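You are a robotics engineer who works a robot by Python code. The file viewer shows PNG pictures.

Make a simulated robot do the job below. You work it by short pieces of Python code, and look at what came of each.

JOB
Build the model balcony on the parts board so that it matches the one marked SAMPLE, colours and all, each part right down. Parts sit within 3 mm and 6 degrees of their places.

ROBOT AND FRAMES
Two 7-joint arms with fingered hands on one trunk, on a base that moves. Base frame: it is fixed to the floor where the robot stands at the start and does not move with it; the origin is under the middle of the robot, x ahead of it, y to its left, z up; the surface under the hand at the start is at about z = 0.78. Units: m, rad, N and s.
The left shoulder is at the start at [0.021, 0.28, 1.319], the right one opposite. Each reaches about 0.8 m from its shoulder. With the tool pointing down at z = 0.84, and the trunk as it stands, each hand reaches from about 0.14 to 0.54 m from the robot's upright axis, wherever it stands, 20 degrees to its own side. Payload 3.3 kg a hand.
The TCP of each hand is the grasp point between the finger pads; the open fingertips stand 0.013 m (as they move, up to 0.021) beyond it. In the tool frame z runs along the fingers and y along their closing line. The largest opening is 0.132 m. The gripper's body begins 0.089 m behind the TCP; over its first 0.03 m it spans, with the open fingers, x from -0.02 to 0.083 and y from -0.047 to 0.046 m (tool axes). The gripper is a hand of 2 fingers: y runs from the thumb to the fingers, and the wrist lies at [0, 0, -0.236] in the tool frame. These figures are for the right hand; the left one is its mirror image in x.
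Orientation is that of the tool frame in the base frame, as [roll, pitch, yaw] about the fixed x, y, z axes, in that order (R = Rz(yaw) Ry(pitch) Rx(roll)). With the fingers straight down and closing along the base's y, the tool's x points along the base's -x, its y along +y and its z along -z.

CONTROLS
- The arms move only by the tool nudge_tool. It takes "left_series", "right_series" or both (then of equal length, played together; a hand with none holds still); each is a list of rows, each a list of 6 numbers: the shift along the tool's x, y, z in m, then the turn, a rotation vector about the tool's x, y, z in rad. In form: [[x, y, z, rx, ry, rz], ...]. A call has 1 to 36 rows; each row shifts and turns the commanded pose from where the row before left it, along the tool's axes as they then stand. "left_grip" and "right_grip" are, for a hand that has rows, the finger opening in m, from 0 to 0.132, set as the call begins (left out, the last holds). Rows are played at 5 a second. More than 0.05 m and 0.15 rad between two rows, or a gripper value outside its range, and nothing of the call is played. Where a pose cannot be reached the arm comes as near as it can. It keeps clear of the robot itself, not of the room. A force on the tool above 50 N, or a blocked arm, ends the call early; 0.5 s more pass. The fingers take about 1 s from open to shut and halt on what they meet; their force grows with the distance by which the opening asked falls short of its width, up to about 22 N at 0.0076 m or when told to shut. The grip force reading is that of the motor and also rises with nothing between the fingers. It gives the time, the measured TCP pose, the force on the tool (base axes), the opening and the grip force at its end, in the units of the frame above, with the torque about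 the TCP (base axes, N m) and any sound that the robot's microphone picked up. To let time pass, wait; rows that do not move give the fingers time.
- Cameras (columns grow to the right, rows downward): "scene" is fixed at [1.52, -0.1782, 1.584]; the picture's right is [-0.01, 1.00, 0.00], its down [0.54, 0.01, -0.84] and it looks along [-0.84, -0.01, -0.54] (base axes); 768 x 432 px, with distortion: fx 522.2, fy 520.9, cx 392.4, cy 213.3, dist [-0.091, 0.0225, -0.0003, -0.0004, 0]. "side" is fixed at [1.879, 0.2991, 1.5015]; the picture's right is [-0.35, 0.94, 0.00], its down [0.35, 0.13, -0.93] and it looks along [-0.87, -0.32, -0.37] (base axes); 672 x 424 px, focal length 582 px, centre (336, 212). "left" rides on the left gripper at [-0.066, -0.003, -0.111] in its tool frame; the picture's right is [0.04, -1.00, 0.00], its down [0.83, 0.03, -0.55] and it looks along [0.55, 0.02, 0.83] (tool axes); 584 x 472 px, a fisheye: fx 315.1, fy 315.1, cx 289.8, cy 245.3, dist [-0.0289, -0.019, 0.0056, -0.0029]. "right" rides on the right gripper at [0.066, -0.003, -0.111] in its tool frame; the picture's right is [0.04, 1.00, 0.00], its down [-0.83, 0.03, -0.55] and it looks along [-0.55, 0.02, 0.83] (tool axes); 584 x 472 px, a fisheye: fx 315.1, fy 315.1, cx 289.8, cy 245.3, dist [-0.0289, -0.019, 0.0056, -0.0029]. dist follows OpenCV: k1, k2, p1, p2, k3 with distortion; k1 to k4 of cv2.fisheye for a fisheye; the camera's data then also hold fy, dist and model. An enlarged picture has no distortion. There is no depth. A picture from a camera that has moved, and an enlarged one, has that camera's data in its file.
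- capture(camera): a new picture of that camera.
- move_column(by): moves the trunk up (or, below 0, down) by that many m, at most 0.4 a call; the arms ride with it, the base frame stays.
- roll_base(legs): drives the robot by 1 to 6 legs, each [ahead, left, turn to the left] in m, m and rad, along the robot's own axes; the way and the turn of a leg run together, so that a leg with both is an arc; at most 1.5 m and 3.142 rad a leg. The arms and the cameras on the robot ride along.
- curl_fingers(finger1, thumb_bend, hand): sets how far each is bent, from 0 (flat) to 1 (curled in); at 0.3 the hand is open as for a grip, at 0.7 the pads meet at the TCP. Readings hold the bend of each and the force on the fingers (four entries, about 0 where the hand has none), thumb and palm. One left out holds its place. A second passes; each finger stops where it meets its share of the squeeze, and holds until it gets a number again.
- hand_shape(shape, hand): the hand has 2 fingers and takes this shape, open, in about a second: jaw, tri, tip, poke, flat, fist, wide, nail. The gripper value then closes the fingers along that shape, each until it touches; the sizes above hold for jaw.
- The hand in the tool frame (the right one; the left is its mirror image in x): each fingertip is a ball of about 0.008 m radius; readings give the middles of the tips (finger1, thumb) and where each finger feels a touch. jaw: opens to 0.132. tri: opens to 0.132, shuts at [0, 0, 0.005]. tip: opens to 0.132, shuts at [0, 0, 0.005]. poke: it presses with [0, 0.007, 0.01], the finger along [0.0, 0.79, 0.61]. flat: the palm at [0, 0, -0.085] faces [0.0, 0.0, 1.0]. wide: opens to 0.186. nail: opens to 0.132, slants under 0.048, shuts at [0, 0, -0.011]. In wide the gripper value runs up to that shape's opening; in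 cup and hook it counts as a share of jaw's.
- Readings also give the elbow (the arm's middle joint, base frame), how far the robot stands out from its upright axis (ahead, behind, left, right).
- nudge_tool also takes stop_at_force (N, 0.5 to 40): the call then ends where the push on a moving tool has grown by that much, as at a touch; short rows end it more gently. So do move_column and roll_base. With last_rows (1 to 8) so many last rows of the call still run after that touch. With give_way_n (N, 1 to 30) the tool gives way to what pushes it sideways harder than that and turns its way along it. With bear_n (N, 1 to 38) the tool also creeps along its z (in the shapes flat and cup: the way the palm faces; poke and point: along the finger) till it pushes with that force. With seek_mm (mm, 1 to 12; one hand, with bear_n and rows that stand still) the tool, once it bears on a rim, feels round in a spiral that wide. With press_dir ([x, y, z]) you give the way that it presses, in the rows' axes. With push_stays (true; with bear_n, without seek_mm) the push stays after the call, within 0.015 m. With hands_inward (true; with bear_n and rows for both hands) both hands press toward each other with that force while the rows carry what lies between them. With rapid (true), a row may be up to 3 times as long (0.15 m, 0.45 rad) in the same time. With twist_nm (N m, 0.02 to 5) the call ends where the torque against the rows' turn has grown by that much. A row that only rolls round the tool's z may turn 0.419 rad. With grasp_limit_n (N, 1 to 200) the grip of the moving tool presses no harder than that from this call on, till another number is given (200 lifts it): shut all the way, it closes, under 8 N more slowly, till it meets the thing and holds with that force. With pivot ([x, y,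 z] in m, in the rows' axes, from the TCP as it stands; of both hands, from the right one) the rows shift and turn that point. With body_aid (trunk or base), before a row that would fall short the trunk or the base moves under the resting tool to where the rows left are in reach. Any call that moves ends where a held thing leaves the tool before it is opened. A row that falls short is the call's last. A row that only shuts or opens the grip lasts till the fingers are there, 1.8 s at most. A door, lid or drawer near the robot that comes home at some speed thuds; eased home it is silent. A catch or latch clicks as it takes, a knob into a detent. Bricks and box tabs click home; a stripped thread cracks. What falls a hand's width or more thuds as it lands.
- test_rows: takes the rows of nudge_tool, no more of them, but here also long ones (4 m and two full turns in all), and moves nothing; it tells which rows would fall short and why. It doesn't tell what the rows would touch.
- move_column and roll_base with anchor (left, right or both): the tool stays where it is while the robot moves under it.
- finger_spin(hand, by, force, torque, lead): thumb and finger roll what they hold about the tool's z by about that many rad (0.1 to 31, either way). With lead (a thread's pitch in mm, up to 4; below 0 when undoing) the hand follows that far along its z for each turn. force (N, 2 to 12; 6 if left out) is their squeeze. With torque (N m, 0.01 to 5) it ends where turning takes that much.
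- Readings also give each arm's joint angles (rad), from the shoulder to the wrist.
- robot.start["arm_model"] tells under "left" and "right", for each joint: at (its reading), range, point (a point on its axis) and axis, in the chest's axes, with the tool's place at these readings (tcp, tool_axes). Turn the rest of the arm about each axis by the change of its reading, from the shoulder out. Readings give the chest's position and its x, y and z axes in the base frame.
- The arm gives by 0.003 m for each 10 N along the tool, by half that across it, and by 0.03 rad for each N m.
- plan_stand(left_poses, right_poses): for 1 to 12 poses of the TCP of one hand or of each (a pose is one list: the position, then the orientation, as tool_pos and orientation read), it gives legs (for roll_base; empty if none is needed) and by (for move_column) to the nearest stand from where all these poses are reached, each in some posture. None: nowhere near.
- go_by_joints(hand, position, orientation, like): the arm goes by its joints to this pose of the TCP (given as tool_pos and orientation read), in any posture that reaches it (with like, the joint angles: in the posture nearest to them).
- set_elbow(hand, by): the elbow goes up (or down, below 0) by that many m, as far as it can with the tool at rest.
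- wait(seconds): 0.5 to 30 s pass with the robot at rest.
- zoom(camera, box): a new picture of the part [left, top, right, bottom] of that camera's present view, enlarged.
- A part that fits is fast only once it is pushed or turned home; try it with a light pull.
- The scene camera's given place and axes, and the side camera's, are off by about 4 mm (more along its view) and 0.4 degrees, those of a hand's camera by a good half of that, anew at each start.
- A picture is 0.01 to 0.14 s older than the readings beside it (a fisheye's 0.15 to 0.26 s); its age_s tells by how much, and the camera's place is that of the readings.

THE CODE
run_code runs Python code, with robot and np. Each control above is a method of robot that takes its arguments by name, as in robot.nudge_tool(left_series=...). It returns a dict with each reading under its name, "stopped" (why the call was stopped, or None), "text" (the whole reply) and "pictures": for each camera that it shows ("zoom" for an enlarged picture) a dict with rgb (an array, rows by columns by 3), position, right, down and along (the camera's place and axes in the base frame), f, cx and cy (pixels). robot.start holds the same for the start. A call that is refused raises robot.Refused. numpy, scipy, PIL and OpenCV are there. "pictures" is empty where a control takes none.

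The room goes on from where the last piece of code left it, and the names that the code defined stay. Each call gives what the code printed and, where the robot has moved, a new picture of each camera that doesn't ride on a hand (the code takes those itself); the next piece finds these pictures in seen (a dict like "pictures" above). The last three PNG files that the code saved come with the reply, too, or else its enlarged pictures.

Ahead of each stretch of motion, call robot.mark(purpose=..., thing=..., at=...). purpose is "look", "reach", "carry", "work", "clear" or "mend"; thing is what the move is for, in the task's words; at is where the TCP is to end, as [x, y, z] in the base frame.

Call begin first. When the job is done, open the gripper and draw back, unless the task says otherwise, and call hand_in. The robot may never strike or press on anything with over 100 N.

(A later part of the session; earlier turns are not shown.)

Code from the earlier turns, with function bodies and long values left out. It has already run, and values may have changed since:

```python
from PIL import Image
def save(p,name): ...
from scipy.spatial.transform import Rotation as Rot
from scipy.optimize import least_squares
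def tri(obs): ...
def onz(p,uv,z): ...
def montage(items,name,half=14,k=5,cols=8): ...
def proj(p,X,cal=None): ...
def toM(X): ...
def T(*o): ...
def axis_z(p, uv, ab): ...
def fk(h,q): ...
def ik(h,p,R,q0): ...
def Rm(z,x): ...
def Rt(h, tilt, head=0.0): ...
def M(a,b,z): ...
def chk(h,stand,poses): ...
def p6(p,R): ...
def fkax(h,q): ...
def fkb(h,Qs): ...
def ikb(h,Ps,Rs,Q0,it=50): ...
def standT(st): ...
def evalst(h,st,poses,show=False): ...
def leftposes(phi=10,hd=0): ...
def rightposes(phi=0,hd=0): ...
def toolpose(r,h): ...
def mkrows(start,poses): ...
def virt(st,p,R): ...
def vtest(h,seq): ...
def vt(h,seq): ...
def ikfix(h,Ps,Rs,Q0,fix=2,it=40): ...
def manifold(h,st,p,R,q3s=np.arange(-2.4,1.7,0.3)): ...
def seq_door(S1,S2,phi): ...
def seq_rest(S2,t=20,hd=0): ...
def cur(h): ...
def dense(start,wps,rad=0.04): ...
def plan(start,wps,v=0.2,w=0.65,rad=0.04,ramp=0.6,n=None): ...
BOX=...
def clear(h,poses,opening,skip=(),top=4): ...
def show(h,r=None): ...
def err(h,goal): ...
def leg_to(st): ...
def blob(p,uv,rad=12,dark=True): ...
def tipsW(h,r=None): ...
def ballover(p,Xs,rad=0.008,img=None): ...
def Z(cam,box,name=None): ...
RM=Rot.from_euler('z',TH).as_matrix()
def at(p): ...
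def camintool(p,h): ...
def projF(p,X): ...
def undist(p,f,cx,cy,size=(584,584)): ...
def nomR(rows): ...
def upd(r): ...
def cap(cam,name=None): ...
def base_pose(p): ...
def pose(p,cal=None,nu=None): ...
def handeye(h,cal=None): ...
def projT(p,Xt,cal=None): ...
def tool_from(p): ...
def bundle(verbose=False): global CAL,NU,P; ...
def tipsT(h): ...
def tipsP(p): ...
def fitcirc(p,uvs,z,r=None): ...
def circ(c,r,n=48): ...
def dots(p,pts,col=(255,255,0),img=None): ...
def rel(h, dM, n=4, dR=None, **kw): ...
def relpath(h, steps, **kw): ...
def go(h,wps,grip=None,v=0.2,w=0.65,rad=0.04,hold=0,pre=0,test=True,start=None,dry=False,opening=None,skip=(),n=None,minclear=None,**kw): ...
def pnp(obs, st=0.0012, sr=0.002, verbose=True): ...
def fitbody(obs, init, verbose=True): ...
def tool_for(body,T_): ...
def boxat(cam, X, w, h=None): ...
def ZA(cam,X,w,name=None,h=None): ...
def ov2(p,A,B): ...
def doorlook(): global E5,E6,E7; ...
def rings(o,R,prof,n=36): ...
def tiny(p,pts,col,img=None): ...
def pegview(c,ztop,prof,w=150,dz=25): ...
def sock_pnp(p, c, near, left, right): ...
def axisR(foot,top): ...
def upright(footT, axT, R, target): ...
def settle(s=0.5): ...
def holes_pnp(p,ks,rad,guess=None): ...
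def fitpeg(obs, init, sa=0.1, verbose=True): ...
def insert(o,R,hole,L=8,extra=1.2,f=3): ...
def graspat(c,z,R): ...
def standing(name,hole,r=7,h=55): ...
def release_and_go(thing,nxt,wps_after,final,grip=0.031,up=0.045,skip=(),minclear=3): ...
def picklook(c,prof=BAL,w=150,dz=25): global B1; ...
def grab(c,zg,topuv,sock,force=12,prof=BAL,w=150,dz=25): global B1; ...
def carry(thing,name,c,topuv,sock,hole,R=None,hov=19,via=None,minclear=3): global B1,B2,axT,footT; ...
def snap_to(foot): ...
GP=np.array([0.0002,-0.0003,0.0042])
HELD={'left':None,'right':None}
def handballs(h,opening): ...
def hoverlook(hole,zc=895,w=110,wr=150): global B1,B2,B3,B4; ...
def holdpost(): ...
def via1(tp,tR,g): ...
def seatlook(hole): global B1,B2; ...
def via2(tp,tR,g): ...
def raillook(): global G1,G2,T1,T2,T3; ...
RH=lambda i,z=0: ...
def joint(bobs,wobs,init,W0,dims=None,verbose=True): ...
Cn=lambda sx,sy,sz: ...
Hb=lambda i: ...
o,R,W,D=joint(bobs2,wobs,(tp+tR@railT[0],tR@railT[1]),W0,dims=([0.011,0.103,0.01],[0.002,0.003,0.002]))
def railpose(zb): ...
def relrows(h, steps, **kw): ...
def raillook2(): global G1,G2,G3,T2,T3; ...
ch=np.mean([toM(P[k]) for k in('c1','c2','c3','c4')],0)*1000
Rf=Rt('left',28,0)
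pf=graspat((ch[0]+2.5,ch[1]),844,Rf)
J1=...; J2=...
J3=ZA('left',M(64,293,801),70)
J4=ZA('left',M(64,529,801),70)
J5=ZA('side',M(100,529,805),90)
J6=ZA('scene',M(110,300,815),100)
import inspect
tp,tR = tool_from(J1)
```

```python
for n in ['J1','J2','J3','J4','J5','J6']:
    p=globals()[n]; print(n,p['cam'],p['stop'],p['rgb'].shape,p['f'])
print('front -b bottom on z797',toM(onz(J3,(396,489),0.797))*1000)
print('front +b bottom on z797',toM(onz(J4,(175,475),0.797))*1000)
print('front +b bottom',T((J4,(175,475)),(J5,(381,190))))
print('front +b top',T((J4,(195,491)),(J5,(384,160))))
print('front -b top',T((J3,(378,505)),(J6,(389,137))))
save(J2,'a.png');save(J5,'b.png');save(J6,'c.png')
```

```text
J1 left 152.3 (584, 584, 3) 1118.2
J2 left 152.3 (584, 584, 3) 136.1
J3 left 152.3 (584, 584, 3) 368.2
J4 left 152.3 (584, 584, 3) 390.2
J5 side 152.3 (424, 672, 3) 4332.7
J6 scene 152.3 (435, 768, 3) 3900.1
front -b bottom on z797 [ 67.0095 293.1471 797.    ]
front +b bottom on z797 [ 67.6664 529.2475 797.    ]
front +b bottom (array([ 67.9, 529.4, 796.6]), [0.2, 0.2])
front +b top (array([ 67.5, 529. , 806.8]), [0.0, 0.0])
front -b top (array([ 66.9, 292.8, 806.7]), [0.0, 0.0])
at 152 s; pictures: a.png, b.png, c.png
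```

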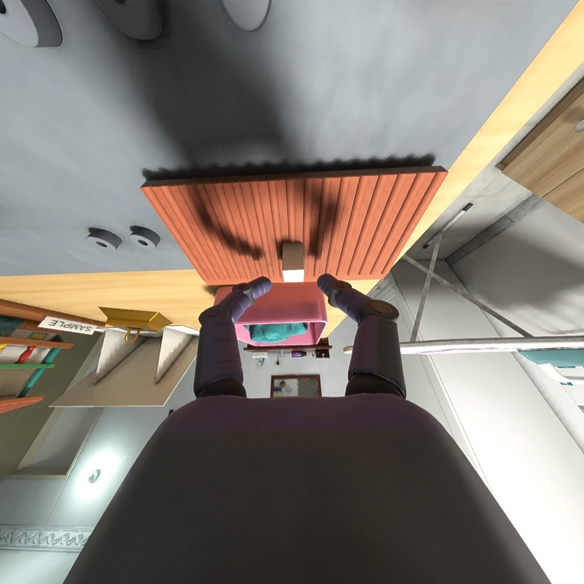

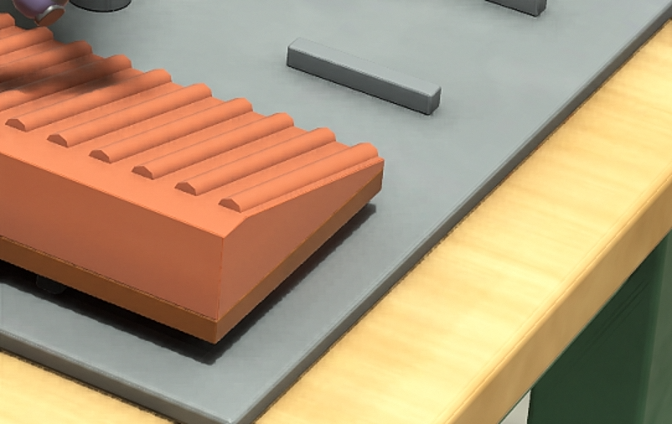

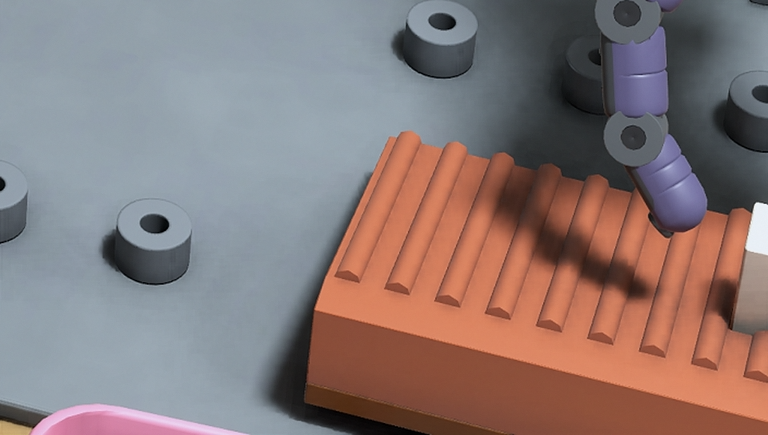

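```python
fb=lambda D:(0,D[1],0); 
bobs=[(J3,lambda D:(0,-D[1],0),(396,489),1.0),(J3,lambda D:(0,-D[1],D[2]),(378,505),1.0),
(J4,lambda D:(0,D[1],0),(175,475),1.0),(J4,lambda D:(0,D[1],D[2]),(195,491),1.0),
(J5,lambda D:(0,D[1],0),(381,190),2),(J5,lambda D:(0,D[1],D[2]),(384,160),2),(J5,lambda D:(D[0],D[1],0),(216,343),2),(J5,lambda D:(D[0],D[1],D[3]),(223,237),2),
(J6,lambda D:(0,-D[1],D[2]),(389,137),2),(J6,lambda D:(D[0],-D[1],D[3]),(315,310),2),(J6,lambda D:(D[0],-D[1],0),(305,402),2)]
ro,rR,_,RD=joint(bobs,[],(M(67,411,797),RM),{},dims=([0.106,0.118,0.010,0.0355],[0.003]*4))
print(toM(tool_from(J1)[0])*1000)
K1=ZA('scene',M(50,0,990),130,'a.png')
K2=ZA('scene',M(125,411,830),70,'b.png')
K3=ZA('side',M(125,411,830),70,'c.png')
```

```text
body [ 67.8  411.27 797.04] rot [ 0.01 -0.16 -0.12] {} dims [105.61 118.07   9.95  34.99]
res [0.6, 0.8, 0.5, 0.4, 1.3, 0.5, 1.4, 1.0, 1.3, 1.1, 0.7] [] {('left', 152.3): array([ 0.4,  0.5, -0.4,  0.2,  0. ,  0.8])}
[127.8811 411.1998 866.7077]
at 152 s; pictures: a.png, b.png, c.png
```

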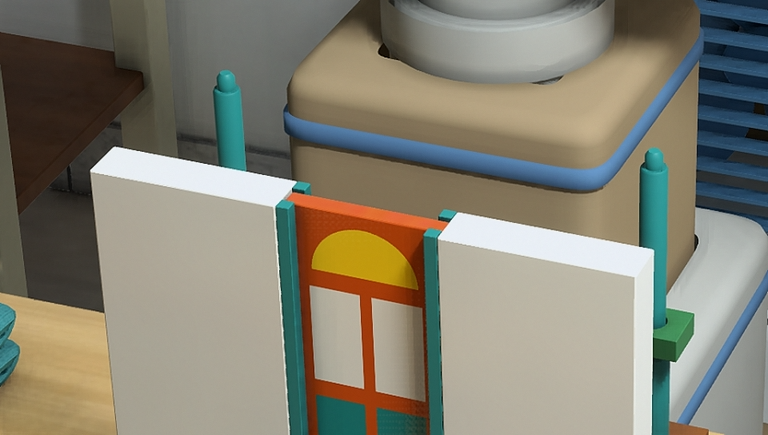

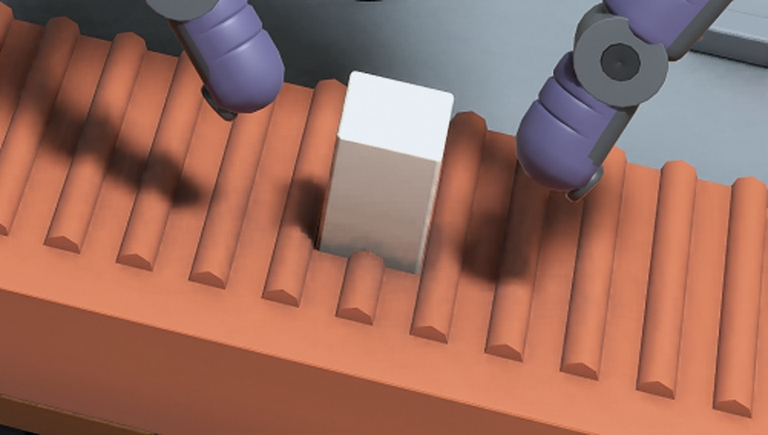

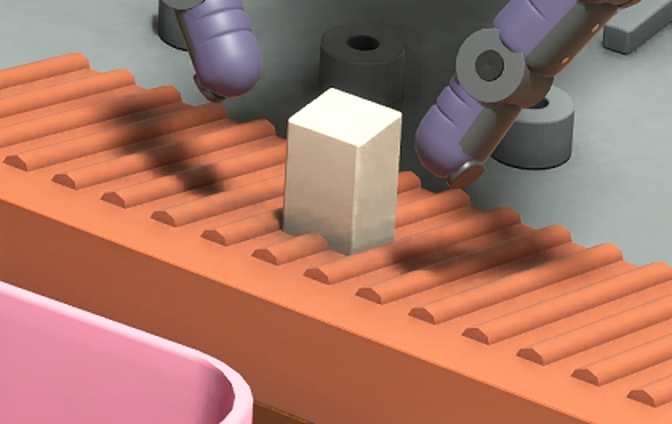

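```python
chc=ro+rR@np.array([0.058,0,0]); print(toM(chc)*1000)
c_=toM(chc)*1000
pf=graspat((c_[0]+2.3,c_[1]),844,Rf)
tp,tR=tool_from(J1)
d=(pf-tp)@RM*1000; print(d)
robot.mark(purpose='reach',thing='roof',at=[float(v) for v in pf])
relpath('left',[d*f for f in (0.2,0.35,0.3,0.15)])
r=upd(robot.nudge_tool(left_series=[[0]*6],left_grip=0.0,grasp_limit_n=200)); show('left'); print(r['text'])
K1=ZA('scene',M(125,411,830),90,'a.png')
K2=ZA('side',M(125,411,830),90,'b.png')
K3=cap('left','c.png')
```

```text
[125.7951 411.1454 797.2035]
[ -1.9343  -0.3544 -19.0932]
left t 153.4 M [123.9 411.1 846.4] z [ 0.472 -0.004 -0.881] y [-0.003 -1.     0.003] F [-0.4, 0.4, 0.5] w 0.0429 gf 0.0 q [1.531, 0.908, -2.096, 0.904, -0.581, 0.239, 0.22]
moved [ -4.1  -0.2 -20.3]
left t 155.0 M [123.9 411.5 846. ] z [ 0.472 -0.003 -0.881] y [-0.001 -1.     0.003] F [0.9, 0.1, 0.5] w 0.0141 gf 22.3 q [1.529, 0.908, -2.098, 0.904, -0.581, 0.239, 0.22]
clock: 155.0
left_tool_pos: [0.7263, 0.0807, 0.846]
left_orientation: [3.138, -0.492, -0.322]
left_ft_force: [0.9, 0.1, 0.5]
left_mean force: [0.05, -0.01, -0.11]
left_torque: [0.0, -0.02, 0.0]
left_gripper_width: 0.0141
left_grasp_force: 22.3
left_shape: jaw
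left_bend: [0.65, 0.66]
left_finger forces: [19.2, 0.0, 0.0, 0.0, 20.0, 0.0]
left_fingertips: [[-0.0004, 0.0156, 0.0054], [0.0005, -0.0148, 0.0039]]
left_touch: [[0.0005, 0.0107, 0.0051], [-0.0002, -0.0101, 0.0037]]
left_joint angles: [1.529, 0.908, -2.098, 0.904, -0.581, 0.239, 0.22]
left_elbow: [0.4087, 0.1232, 1.1891]
right_tool_pos: [0.278, -0.564, 0.9294]
right_orientation: [-3.139, 0.661, -2.235]
right_ft_force: [-0.3, -0.1, 0.5]
right_mean force: [-0.06, -0.15, 0.21]
right_torque: [-0.02, 0.01, 0.0]
right_gripper_width: 0.1317
right_grasp_force: 0.1
right_shape: jaw
right_bend: [0.3, 0.3]
right_finger forces: [0.0, 0.0, 0.0, 0.0, 0.0, 0.1]
right_fingertips: [[0.0, 0.0739, 0.0052], [-0.0001, -0.0756, 0.0048]]
right_joint angles: [1.651, 1.206, -1.901, 2.313, -0.702, -0.042, -0.209]
right_elbow: [0.0182, -0.8353, 1.215]
left joints allow a turn about the tool's z of: [3.491, -6.283]
trunk travel left (down, up): [-0.499, 0.262]
robot x, y, heading: [0.0449, -0.2735, -0.316]
stands out: [0.553, 0.306, 0.609, 0.608]
chest position: [0.038, -0.2713, 1.2177]
chest axes: [[0.9498, -0.3127, -0.0115], [0.3127, 0.9499, -0.0003], [0.011, -0.0033, 0.9999]]
at 155 s; pictures: scene, side, a.png, b.png, c.png
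```

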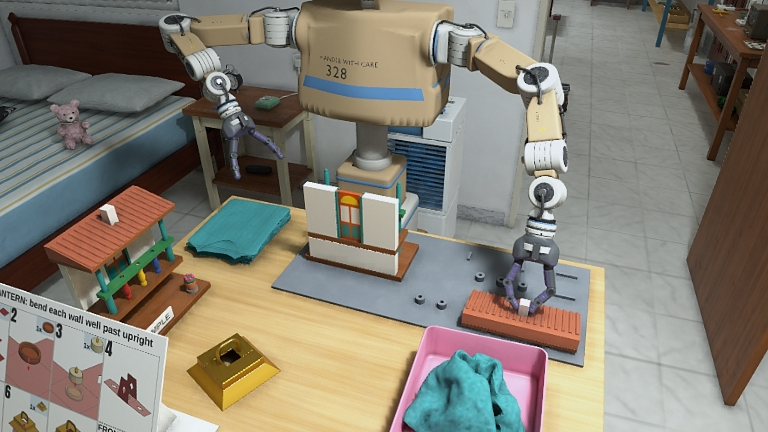

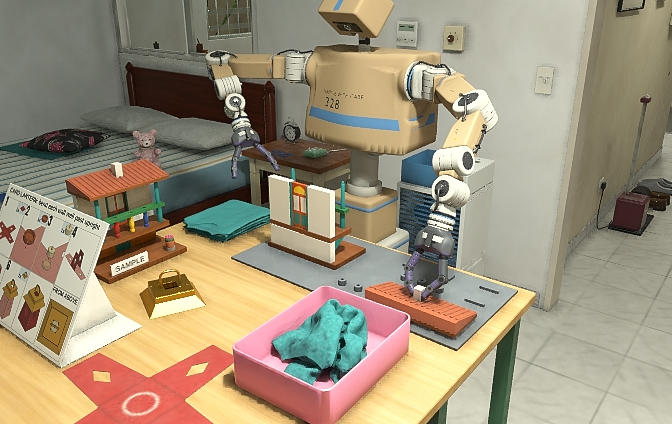

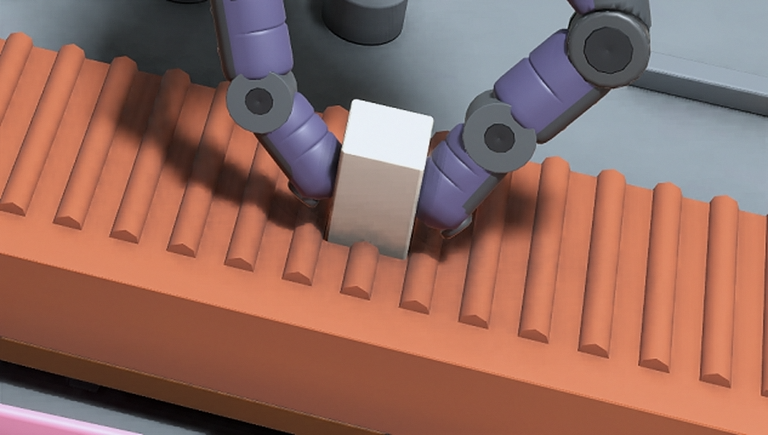

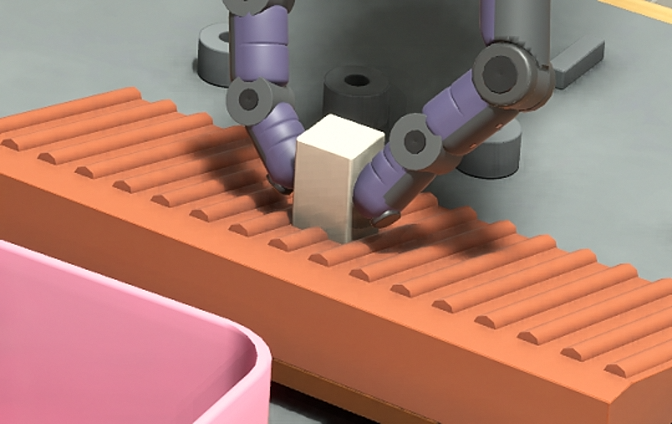

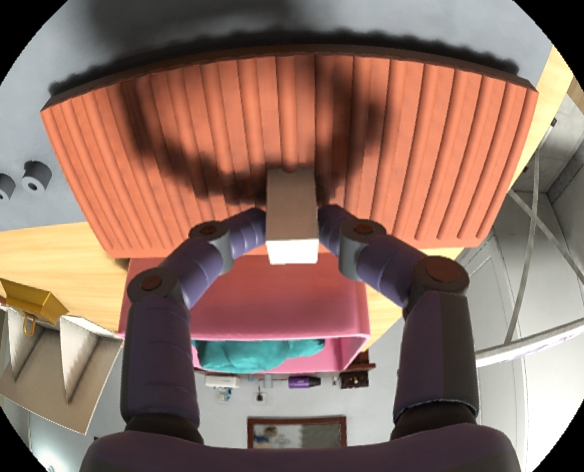

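```python
G0=cur('left'); K0=cap('left')
robot.mark(purpose='carry',thing='roof',at=[float(v) for v in M(33,0.5,1052.5)])
r=relpath('left',[[0,0,1.5],[0,0,3.5],[0,0,6],[0,0,8],[0,0,8],[0,0,6],[0,0,2],[0,0,0],[0,0,0],[0,0,0]])
print(r['stopped'],r.get('left_mean force'),r['left_torque'],r['left_fingertips'],r['left_touch'],r['left_finger forces'])
K1=ZA('scene',M(120,411,850),170,'a.png')
K2=ZA('side',M(120,411,850),150,'b.png')
K3=cap('left','c.png')
```

```text
left t 157.1 M [123.3 411.2 882.1] z [ 0.472 -0.003 -0.881] y [-0.001 -1.     0.003] F [-0.6, 0.3, -2.4] w 0.0141 gf 22.4 q [1.634, 0.948, -2.089, 0.976, -0.679, 0.22, 0.201]
moved [-0.6 -0.3 36.1]
None [-0.21, 0.2, -3.33] [0.01, 0.08, -0.02] [[-0.0004, 0.0156, 0.0054], [0.0005, -0.0148, 0.0039]] [[-0.0002, 0.0117, 0.0049], [0.0002, -0.009, 0.0037]] [20.7, 0.1, 0.1, 0.0, 20.6, 0.0]
at 157 s; pictures: scene, side, a.png, b.png, c.png
```

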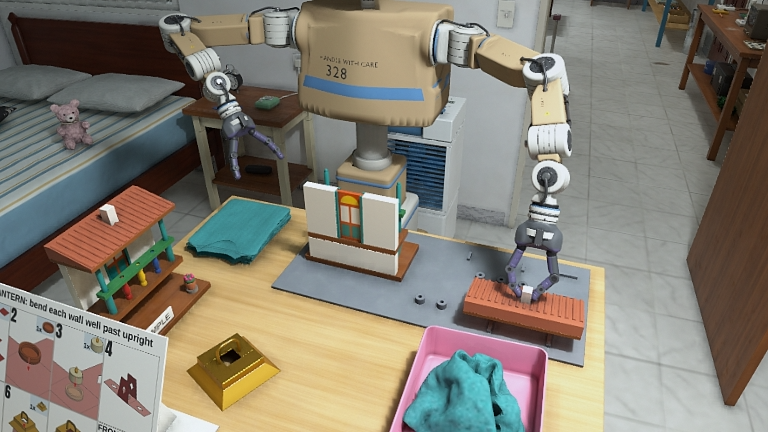

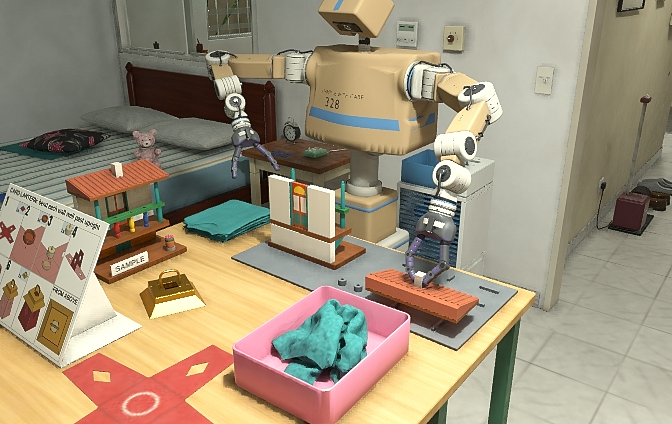

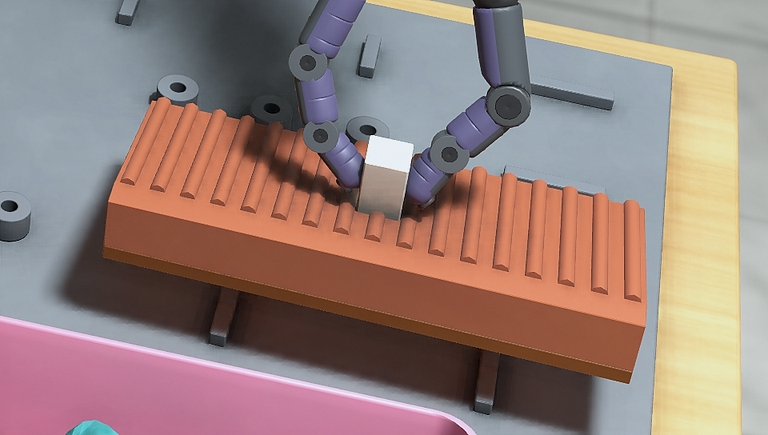

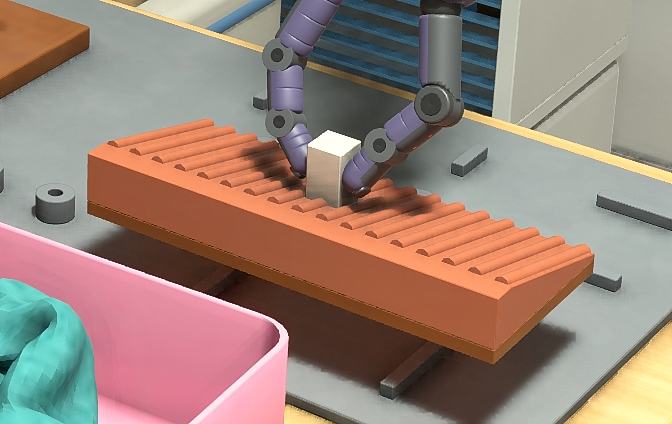

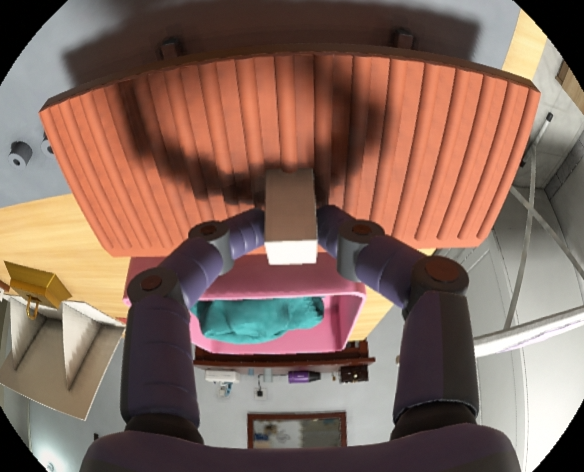

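```python
L_,H_,F_,B_=RD
RC={'bt-':(L_,-H_,B_),'bb-':(L_,-H_,0),'bt+':(L_,H_,B_),'bb+':(L_,H_,0),'ft-':(0,-H_,F_),'ft+':(0,H_,F_),'fb-':(0,-H_,0),'fb+':(0,H_,0)}
RC={k:np.array(v) for k,v in RC.items()}
ob=[(K1,'bt-',(110,195)),(K1,'bb-',(103,256)),(K1,'bt+',(645,326)),(K1,'bb+',(631,383)),(K1,'ft-',(151,100)),(K1,'ft+',(646,207)),
(K2,'bt-',(88,153)),(K2,'bb-',(88,214)),(K2,'bt+',(498,299)),(K2,'bb+',(494,364)),(K2,'ft+',(594,255)),(K2,'fb+',(592,274))]
bo,bR=fitbody([(p,RC[k],uv,1.0) for p,k,uv in ob],(M(67,411,833),RM))
montage([(k,p,proj(p,bo+bR@RC[k])) for p,k,uv in ob],'a.png',half=12,k=6,cols=6)
tp,tR=cur('left'); roofT=(tR.T@(bo-tp),tR.T@bR)
print(roofT)
# sample again
S1=Z('scene',[30,175,220,300],'b.png'); S2=Z('side',[55,150,200,240],'c.png')
```

```text
body [ 65.5 410.5 832.3] rot [0.18 0.27 0.09] res [4.7, 1.0, 0.4, 1.8, 1.8, 3.0, 1.0, 2.6, 1.0, 0.7, 1.3, 2.4]
(array([-0.0744,  0.0006,  0.0166]), array([[ 0.8791,  0.0004,  0.4766],
       [-0.003 , -1.    ,  0.0063],
       [ 0.4766, -0.007 , -0.8791]]))
at 157 s; pictures: a.png, b.png, c.png
```

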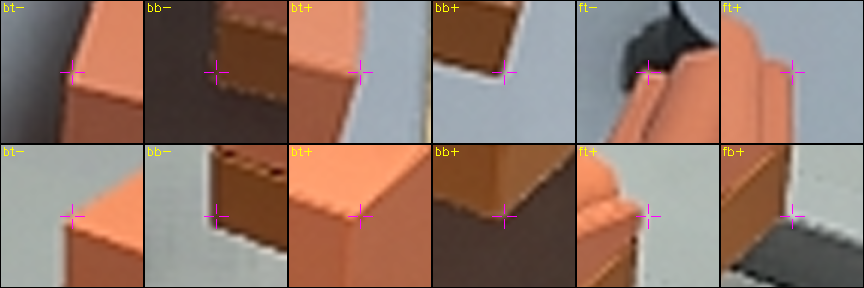

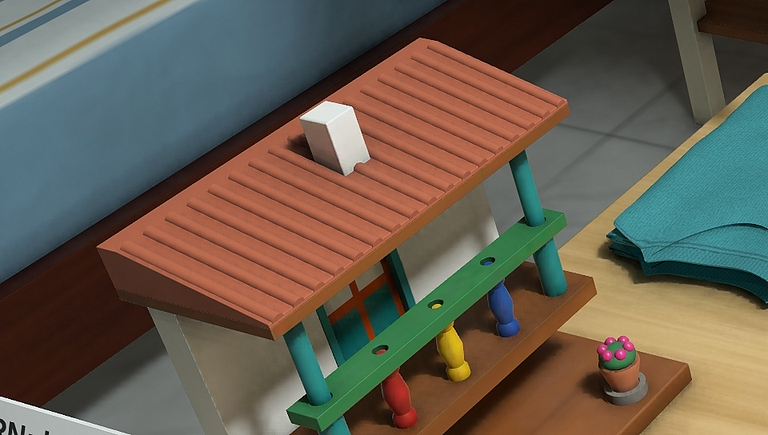

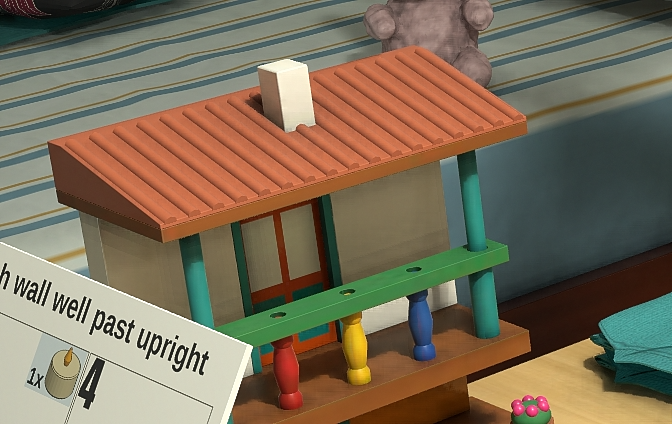

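```python
S3=Z('scene',[45,225,145,300],'a.png'); S4=Z('scene',[115,180,205,265],'b.png'); S5=Z('side',[62,170,142,235],'c.png')
```

```text
at 157 s; pictures: a.png, b.png, c.png
```

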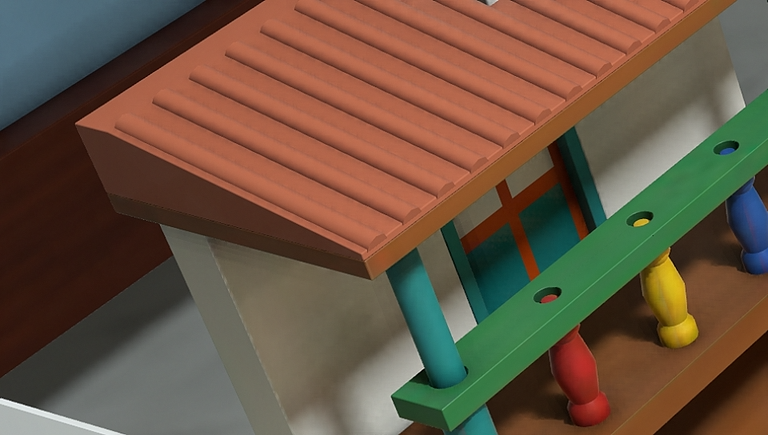

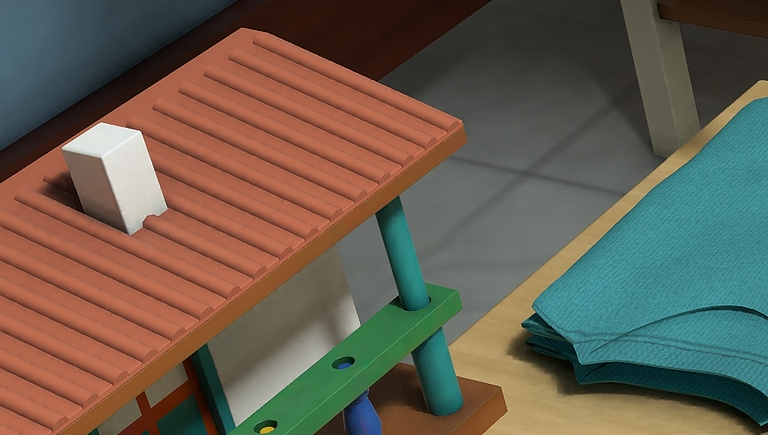

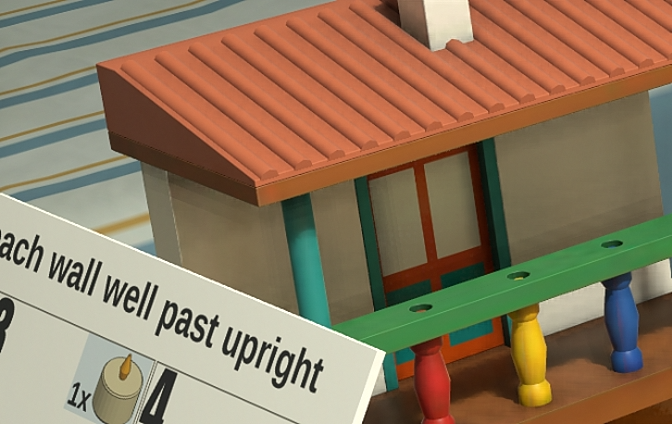

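```python
so=[(S3,'bt+',(76,124)),(S3,'bb+',(117,211)),(S3,'ft+',(366,260)),(S3,'fb+',(372,280)),(S4,'bt-',(242,28)),(S4,'ft-',(463,121)),(S4,'fb-',(467,139)),
(S5,'bt+',(96,65)),(S5,'bb+',(110,149)),(S5,'ft+',(256,188)),(S5,'fb+',(259,206)),(S2,'ft-',(527,121)),(S2,'fb-',(527,134)),(S2,'bt-',(417,46))]
sh=[(S3,45,(547,295)),(S3,0,(639,219)),(S3,-45,(726,148)),(S4,-45,(343,363)),(S4,0,(265,427)),(S5,45,(420,308)),(S5,0,(519,275)),(S5,-45,(612,244))]
X0,e=tri([(S3,(639,219)),(S5,(519,275))]);X1,e1=tri([(S3,(547,295)),(S5,(420,308))]);X2,e2=tri([(S3,(726,148)),(S5,(612,244))])
print(X0,e,X1,X2,np.linalg.norm(X1-X2))
bdir=(X1-X2);yaw0=np.arctan2(bdir[1],bdir[0])-np.pi/2
def sres(x,show_=False):
    R=Rot.from_euler('z',x[3]).as_matrix()@Rot.from_rotvec([x[7],x[8],0]).as_matrix();o=x[:3];r=[]
    for p,k,uv in so: r.append(proj(p,o+R@(RC[k]+np.array([-x[4],x[5],x[6]])))+(x[9:11] if p['cam']=='side' else 0)*p['f']-uv)
    for p,b,uv in sh: r.append(proj(p,o+R@np.array([0,b*1.002/1000,0]))+(x[9:11] if p['cam']=='side' else 0)*p['f']-uv)
    if show_: print(np.round(np.linalg.norm(r,axis=1),1))
    return np.concatenate(r+[x[7:9]/0.002,x[9:11]/0.001])
s=least_squares(sres,list(X0)+[yaw0,0.023,0,0.07,0,0,0,0],x_scale=0.001);sres(s.x,True)
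print(np.round(s.x*1000,2), np.round(np.sqrt(np.diag(np.linalg.inv(s.jac.T@s.jac)))*1000,2))
for k in ['bt+','bb+','ft+','fb+']:
    o_=[(p,uv) for p,kk,uv in so if kk==k]; X,e=tri(o_); R=Rot.from_euler('z',s.x[3]).as_matrix(); print(k,np.round((X-X0)@R*1000,1),e)
```

```text
[ 0.7093 -0.72    0.9248] [0.6, 0.6] [ 0.7532 -0.7332  0.9253] [ 0.6666 -0.7061  0.925 ] 0.09067292579762817
[1.3 1.  4.5 1.6 0.6 0.5 2.7 0.8 1.8 3.9 2.9 3.1 1.8 2.6 0.2 0.8 0.7 0.4 0.3 0.4 1.3 0.5]
[  714.24  -717.03   928.49 -1874.41    22.85    -1.03    69.6      0.11    -4.43     0.8      0.8 ] [1.27 0.88 0.99 1.47 0.93 0.69 0.66 1.13 1.53 0.17 0.23]
bt+ [ 82.9 117.6 105.8] [0.2, 0.2]
bb+ [ 80.9 118.9  71.7] [0.0, 0.0]
ft+ [-24.4 118.3  78.9] [0.0, 0.0]
fb+ [-25.1 119.1  71.8] [0.4, 0.4]
at 157 s; pictures: none, as the robot has not moved
```

```python
for k in ['roofF','roofB','chim']: BOX.pop(k,None)
pts=np.array([[a,b,0.002] for a in np.linspace(0.002,L_-0.002,12) for b in np.linspace(-H_+0.002,H_-0.002,25)])
HELD['left']=np.hstack([roofT[0]+pts@roofT[1].T,np.full((len(pts),1),0.002)])
RY=RM@Rot.from_euler('z',-0.05,degrees=True).as_matrix()
ph,Rh=tool_for((M(-23.8,0.55,1022.5),RY),roofT)
print(toM(ph)*1000,np.degrees(Rot.from_matrix(Rh@cur('left')[1].T).as_rotvec()))
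hM=toM(ph)*1000
wps=[(M(85,345,1095),Rh,0.09),(M(hM[0],hM[1]+18,1095),Rh,0.03),(ph,Rh)]
ps=go('left',wps,v=0.15,hold=2,dry=True,opening=0.016)
for p,R in ps: print(np.round(toM(p)*1000))
```

```text
[  33.6772    1.1958 1072.554 ] [-0.2591 -0.1998 -0.1392]
24 rows; clear [('postS1', 10.9), ('postS2', 10.9), ('wallA', 19.5), ('wallB', 19.5)]
[123. 410. 885.]
[120. 406. 899.]
[116. 398. 924.]
[111. 389. 952.]
[106. 381. 980.]
[ 101.  372. 1008.]
[  96.  362. 1035.]
[  90.  346. 1059.]
[  84.  324. 1078.]
[  78.  298. 1089.]
[  73.  269. 1095.]
[  68.  240. 1095.]
[  64.  211. 1095.]
[  59.  182. 1095.]
[  55.  153. 1095.]
[  50.  124. 1095.]
[  46.   94. 1095.]
[  41.   65. 1095.]
[  36.   36. 1094.]
[  34.   12. 1085.]
[  34.    3. 1074.]
[  34.    1. 1073.]
at 157 s; pictures: scene, side
```

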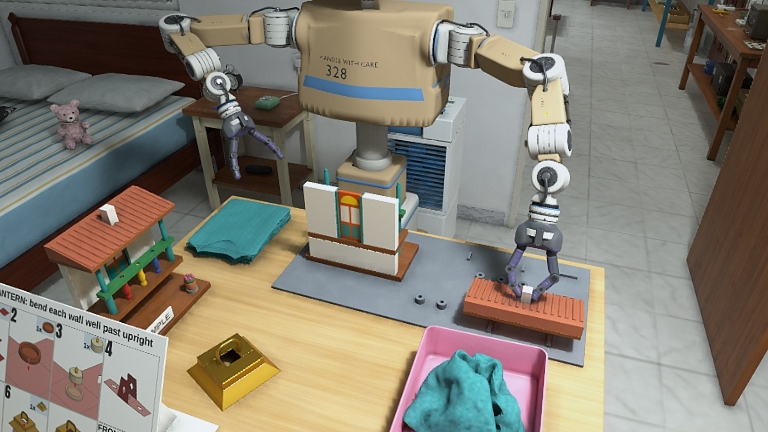

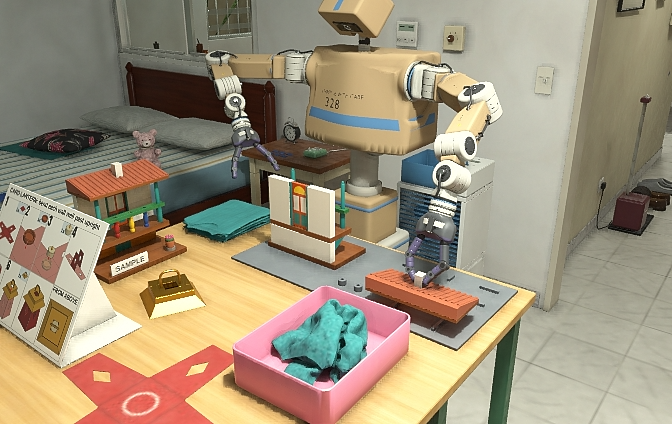

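```python
robot.mark(purpose='carry',thing='roof',at=[float(v) for v in ph-np.array([0,0,0.019])])
r=go('left',wps,v=0.15,hold=3,opening=0.016)
print(r['stopped'],r.get('left_mean force'),r['left_touch'],r['left_finger forces'])
K1=ZA('scene',M(30,0,1020),170,'a.png')
K2=ZA('side',M(30,0,1020),150,'b.png')
K3=ZA('right',M(25,-60,1015),130,'c.png')
```

```text
25 rows; clear [('postS1', 10.9), ('postS2', 10.9), ('wallA', 19.5), ('wallB', 19.5)]
left t 162.2 M [  35.6    1.1 1071.3] z [ 0.478 -0.007 -0.879] y [-0.006 -1.     0.005] F [-0.1, 0.4, -3.7] w 0.0145 gf 21.8 q [2.244, 0.267, -1.937, 1.904, -1.204, 0.047, 1.611]
err mm [ 1.94 -0.11 -1.25] deg [ 0.08 -0.07 -0.14]
None [-0.27, -0.09, -2.95] [[-0.0002, 0.0104, 0.0053], [0.0001, -0.0089, 0.0047]] [20.6, 0.1, 0.1, 0.1, 20.7, 0.0]
at 162 s; pictures: scene, side, a.png, b.png, c.png
```

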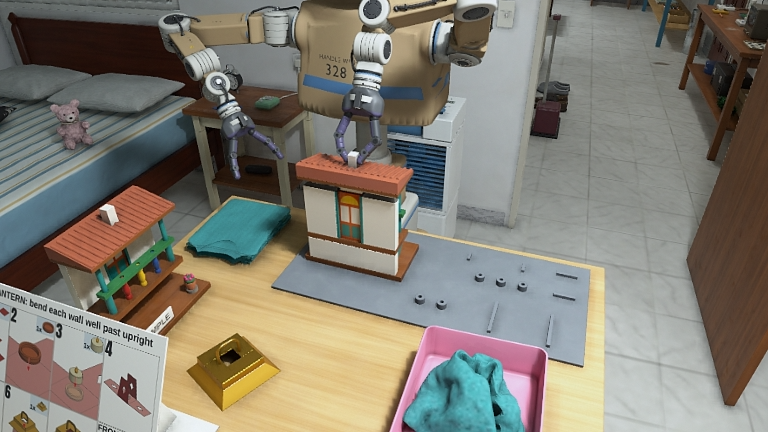

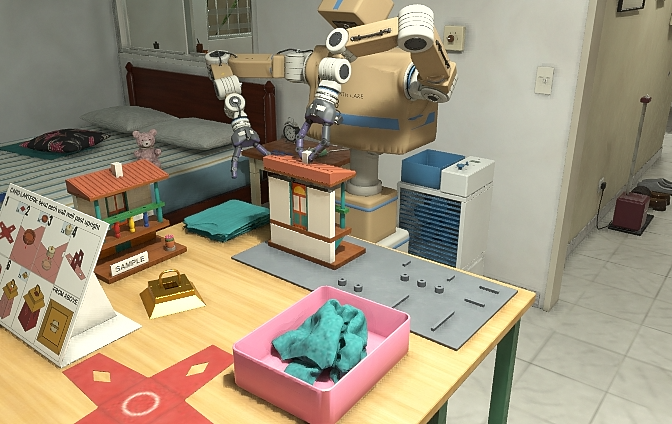

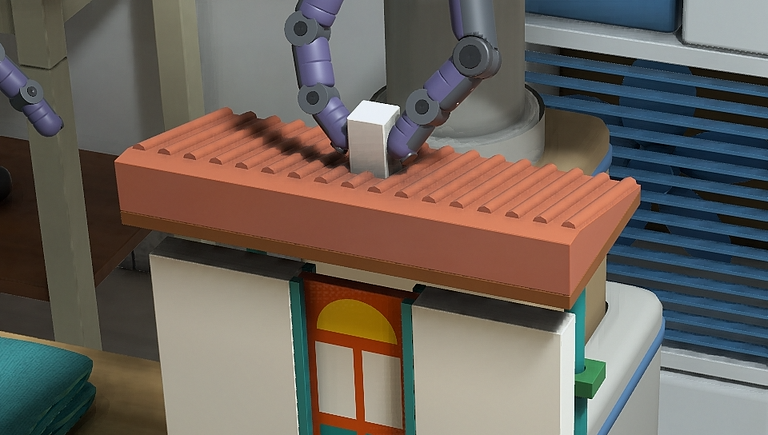

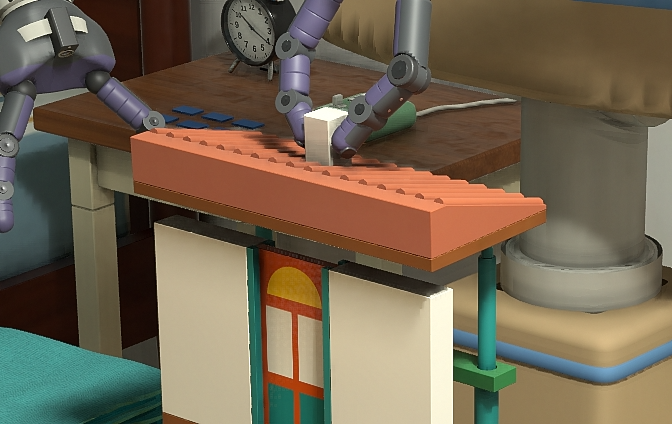

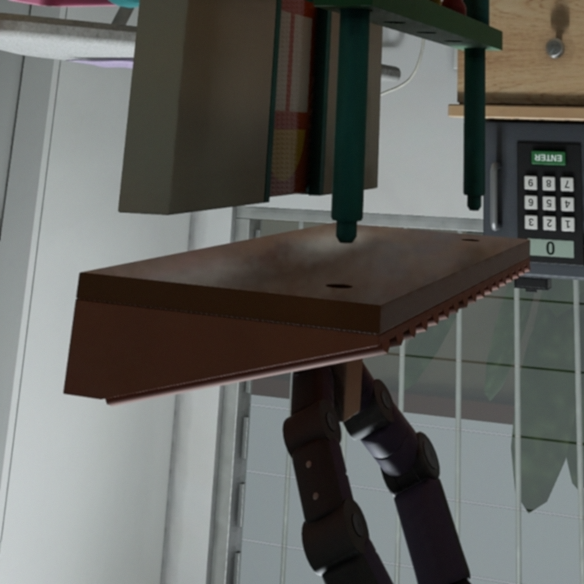

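```python
def bright(p,g=2.2,gam=0.8): return np.clip((p['rgb']/255.*g)**gam*255,0,255).astype(np.uint8)
N1=ZA('right',M(0,-90,1015),45); N2=ZA('right',M(0,90,1015),45); N3=ZA('right',M(70,-110,1022),50)
Image.fromarray(bright(N1)).save('a.png');Image.fromarray(bright(N2)).save('b.png');Image.fromarray(bright(N3)).save('c.png')
for n,p in (('t1',N1),('t2',N2)): print(n,proj(p,W[n]),proj(K3,W[n]))
print(toM(pose(N1)[0])*1000, N1['f'])
```

```text
t1 [302.271  255.3304] [345.2536 244.2202]
t2 [291.0481 263.5927] [474.2093 211.0416]
[-136.3431 -457.2881  973.3759] 2178.6
at 162 s; pictures: a.png, b.png, c.png
```

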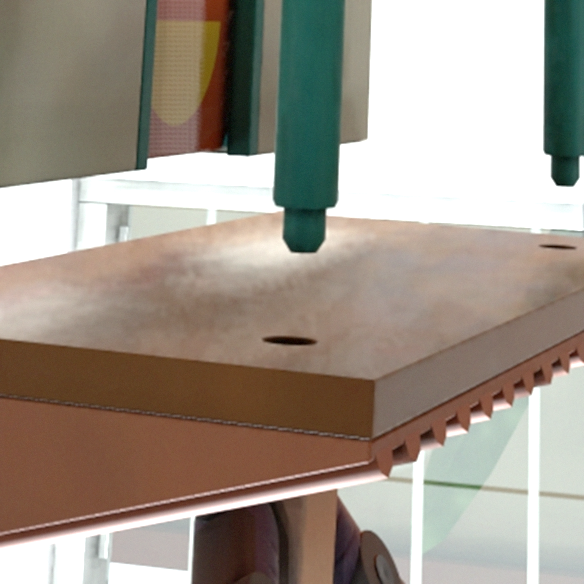

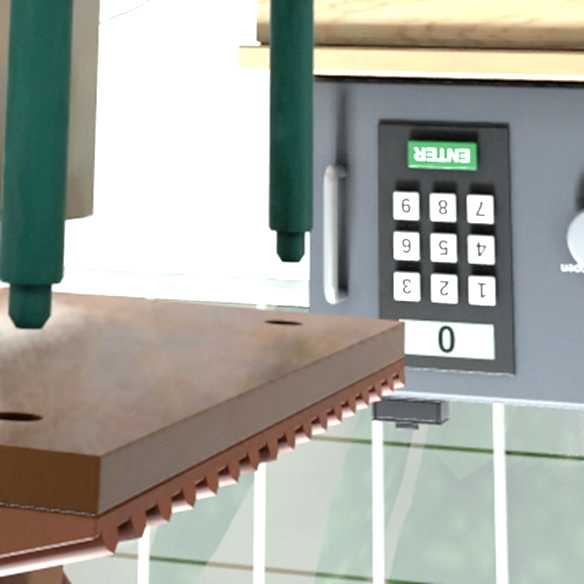

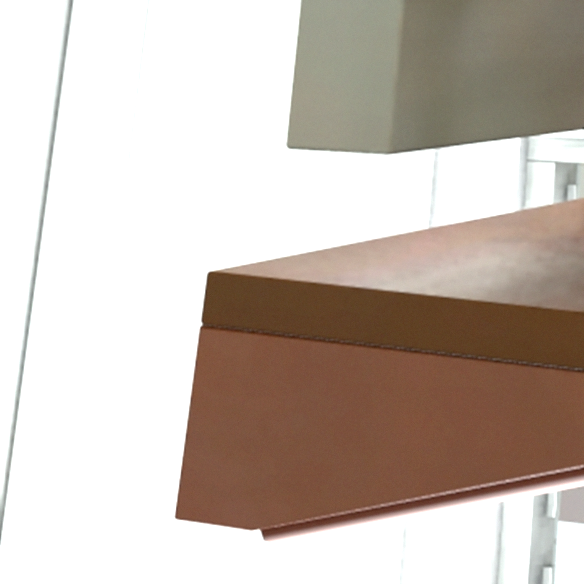

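```python
N4=ZA('side',M(35,105,1020),60,'a.png'); N5=ZA('scene',M(45,110,1025),70,'b.png'); N6=ZA('scene',M(70,-105,1025),70,'c.png'); N7=ZA('side',M(70,-105,1025),60)
```

```text
at 162 s; pictures: a.png, b.png, c.png
```

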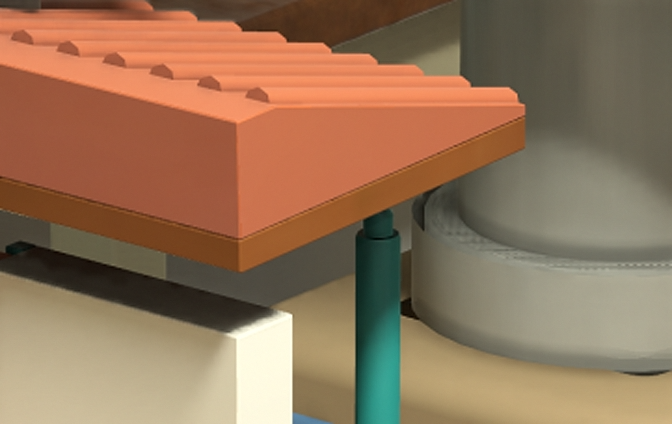

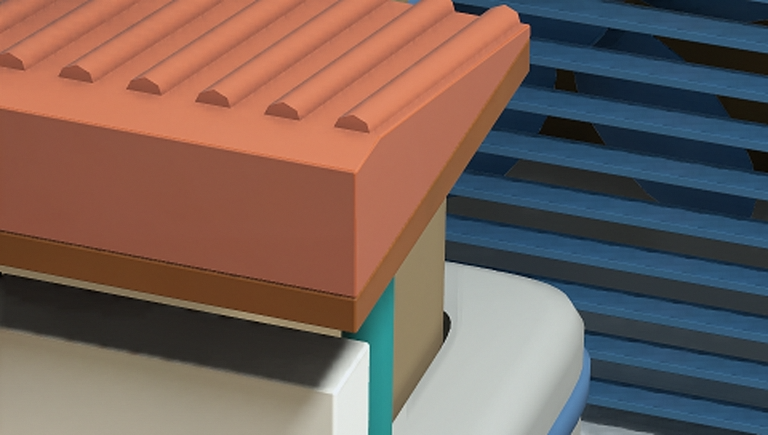

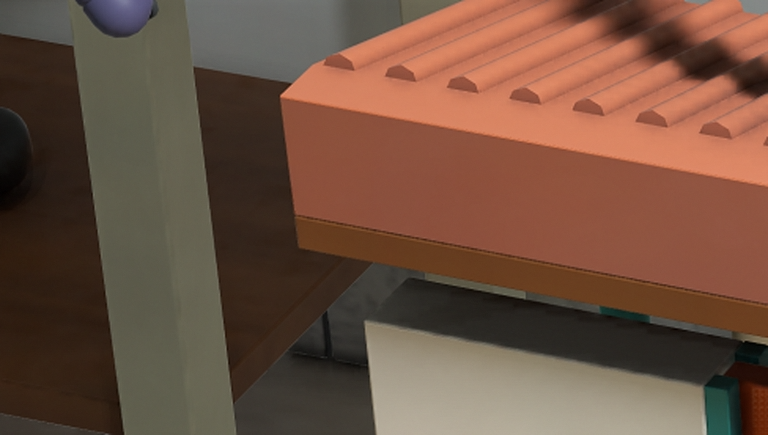

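```python
C_={'bt-':lambda D:(D[0],-D[1],D[3]),'bb-':lambda D:(D[0],-D[1],0),'bt+':lambda D:(D[0],D[1],D[3]),'bb+':lambda D:(D[0],D[1],0),'ft-':lambda D:(0,-D[1],D[2]),'ft+':lambda D:(0,D[1],D[2]),'fb-':lambda D:(0,-D[1],0),'fb+':lambda D:(0,D[1],0),'h1':lambda D:(D[4],-D[5],0),'h2':lambda D:(D[4],D[5],0)}
bl=[(N4,'bt+',(238,123)),(N4,'bb+',(241,272)),(N4,'fb+',(525,147)),(N4,'ft+',(525,106)),(N5,'bt+',(357,173)),(N5,'bb+',(357,333)),(N5,'fb+',(529,70)),(N5,'ft+',(529,27)),(N6,'bt-',(281,97)),(N6,'bb-',(299,248)),
(N1,'h1',(290,341)),(N1,'fb-',(375,379)),(N1,'h2',(558,247)),(N2,'h2',(283.5,322.5)),(N2,'fb+',(403,321)),(N2,'fb-',(102,456)),(N3,'bb-',(208,272)),(N3,'bt-',(175,518))]
wl=[(N1,'t1',(303.5,251)),(N1,'t2',(565,185)),(N2,'t2',(290,261)),(N2,'t1',(29,327)),(N4,'s2',(378,234)),(N2,'s2',(291,231.5)),(N4,'wb+',(236,337)),(N4,'wf+',(293,314)),(N5,'wb+',(333,393)),(N5,'wf+',(370,343)),(N6,'wb-',(365,321)),(N3,'wb-',(288,148)),(N3,'wf-',(390,153))]
montage([(k,p,uv) for p,k,uv in bl+wl],'a.png',half=14,k=4,cols=8)
W0={'t1':(W['t1'],0.0003),'t2':(W['t2'],0.0003),'s2':(M(0.08,90.65,1003.4),0.0003),'wb+':(M(77,110.5,1003.5),0.001),'wf+':(M(57,110.5,1003.5),0.001),'wb-':(M(77,-109.5,1003.5),0.001),'wf-':(M(57,-109.5,1003.5),0.001)}
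ho,hR,W2,D2=joint([(p,C_[k],uv,1.5 if p['cam']!='right' else 1.0) for p,k,uv in bl],[(p,k,uv,1.5 if p['cam']!='right' else 1.0) for p,k,uv in wl],(M(-22,0.5,1022),RM),W0,dims=([0.106,0.118,0.010,0.035,0.024,0.0901],[0.001,0.001,0.001,0.001,0.003,0.0002]))
for k,t in (('h1','t1'),('h2','t2')):
    X=ho+hR@np.array(C_[k](D2)); print(k,np.round(toM(X)*1000,2),np.round((X-W2[t])@RM*1000,2))
```

```text
body [ -22.72   -1.03 1024.41] rot [ 0.01  1.41 -0.24] {'t1': array([  -0.16,  -89.52, 1010.47]), 't2': array([   0.15,   90.63, 1010.23]), 's2': array([   0.08,   90.67, 1003.46]), 'wb+': array([  77.13,  110.02, 1003.24]), 'wf+': array([  57.13,  110.55, 1003.25]), 'wb-': array([  76.06, -109.65, 1003.33]), 'wf-': array([  56.82, -109.38, 1003.26])} dims [105.63 118.17  10.16  35.38  23.85  90.22]
res [0.1, 0.3, 0.2, 0.1, 1.1, 1.0, 0.4, 1.0, 0.7, 1.0, 0.8, 0.6, 0.5, 0.6, 1.7, 1.3, 0.4, 0.7] [0.1, 0.2, 0.3, 0.1, 1.7, 0.8, 0.5, 0.3, 0.4, 0.1, 0.7, 0.3, 0.0] {('right', 162.2): array([ 0.3, -0.5,  0.7, -1.4, -1.7,  0.9])}
h1 [   0.76  -91.34 1023.82] [ 0.91 -1.82 13.35]
h2 [   1.5    89.09 1023.83] [ 1.35 -1.54 13.61]
at 162 s; pictures: a.png
```

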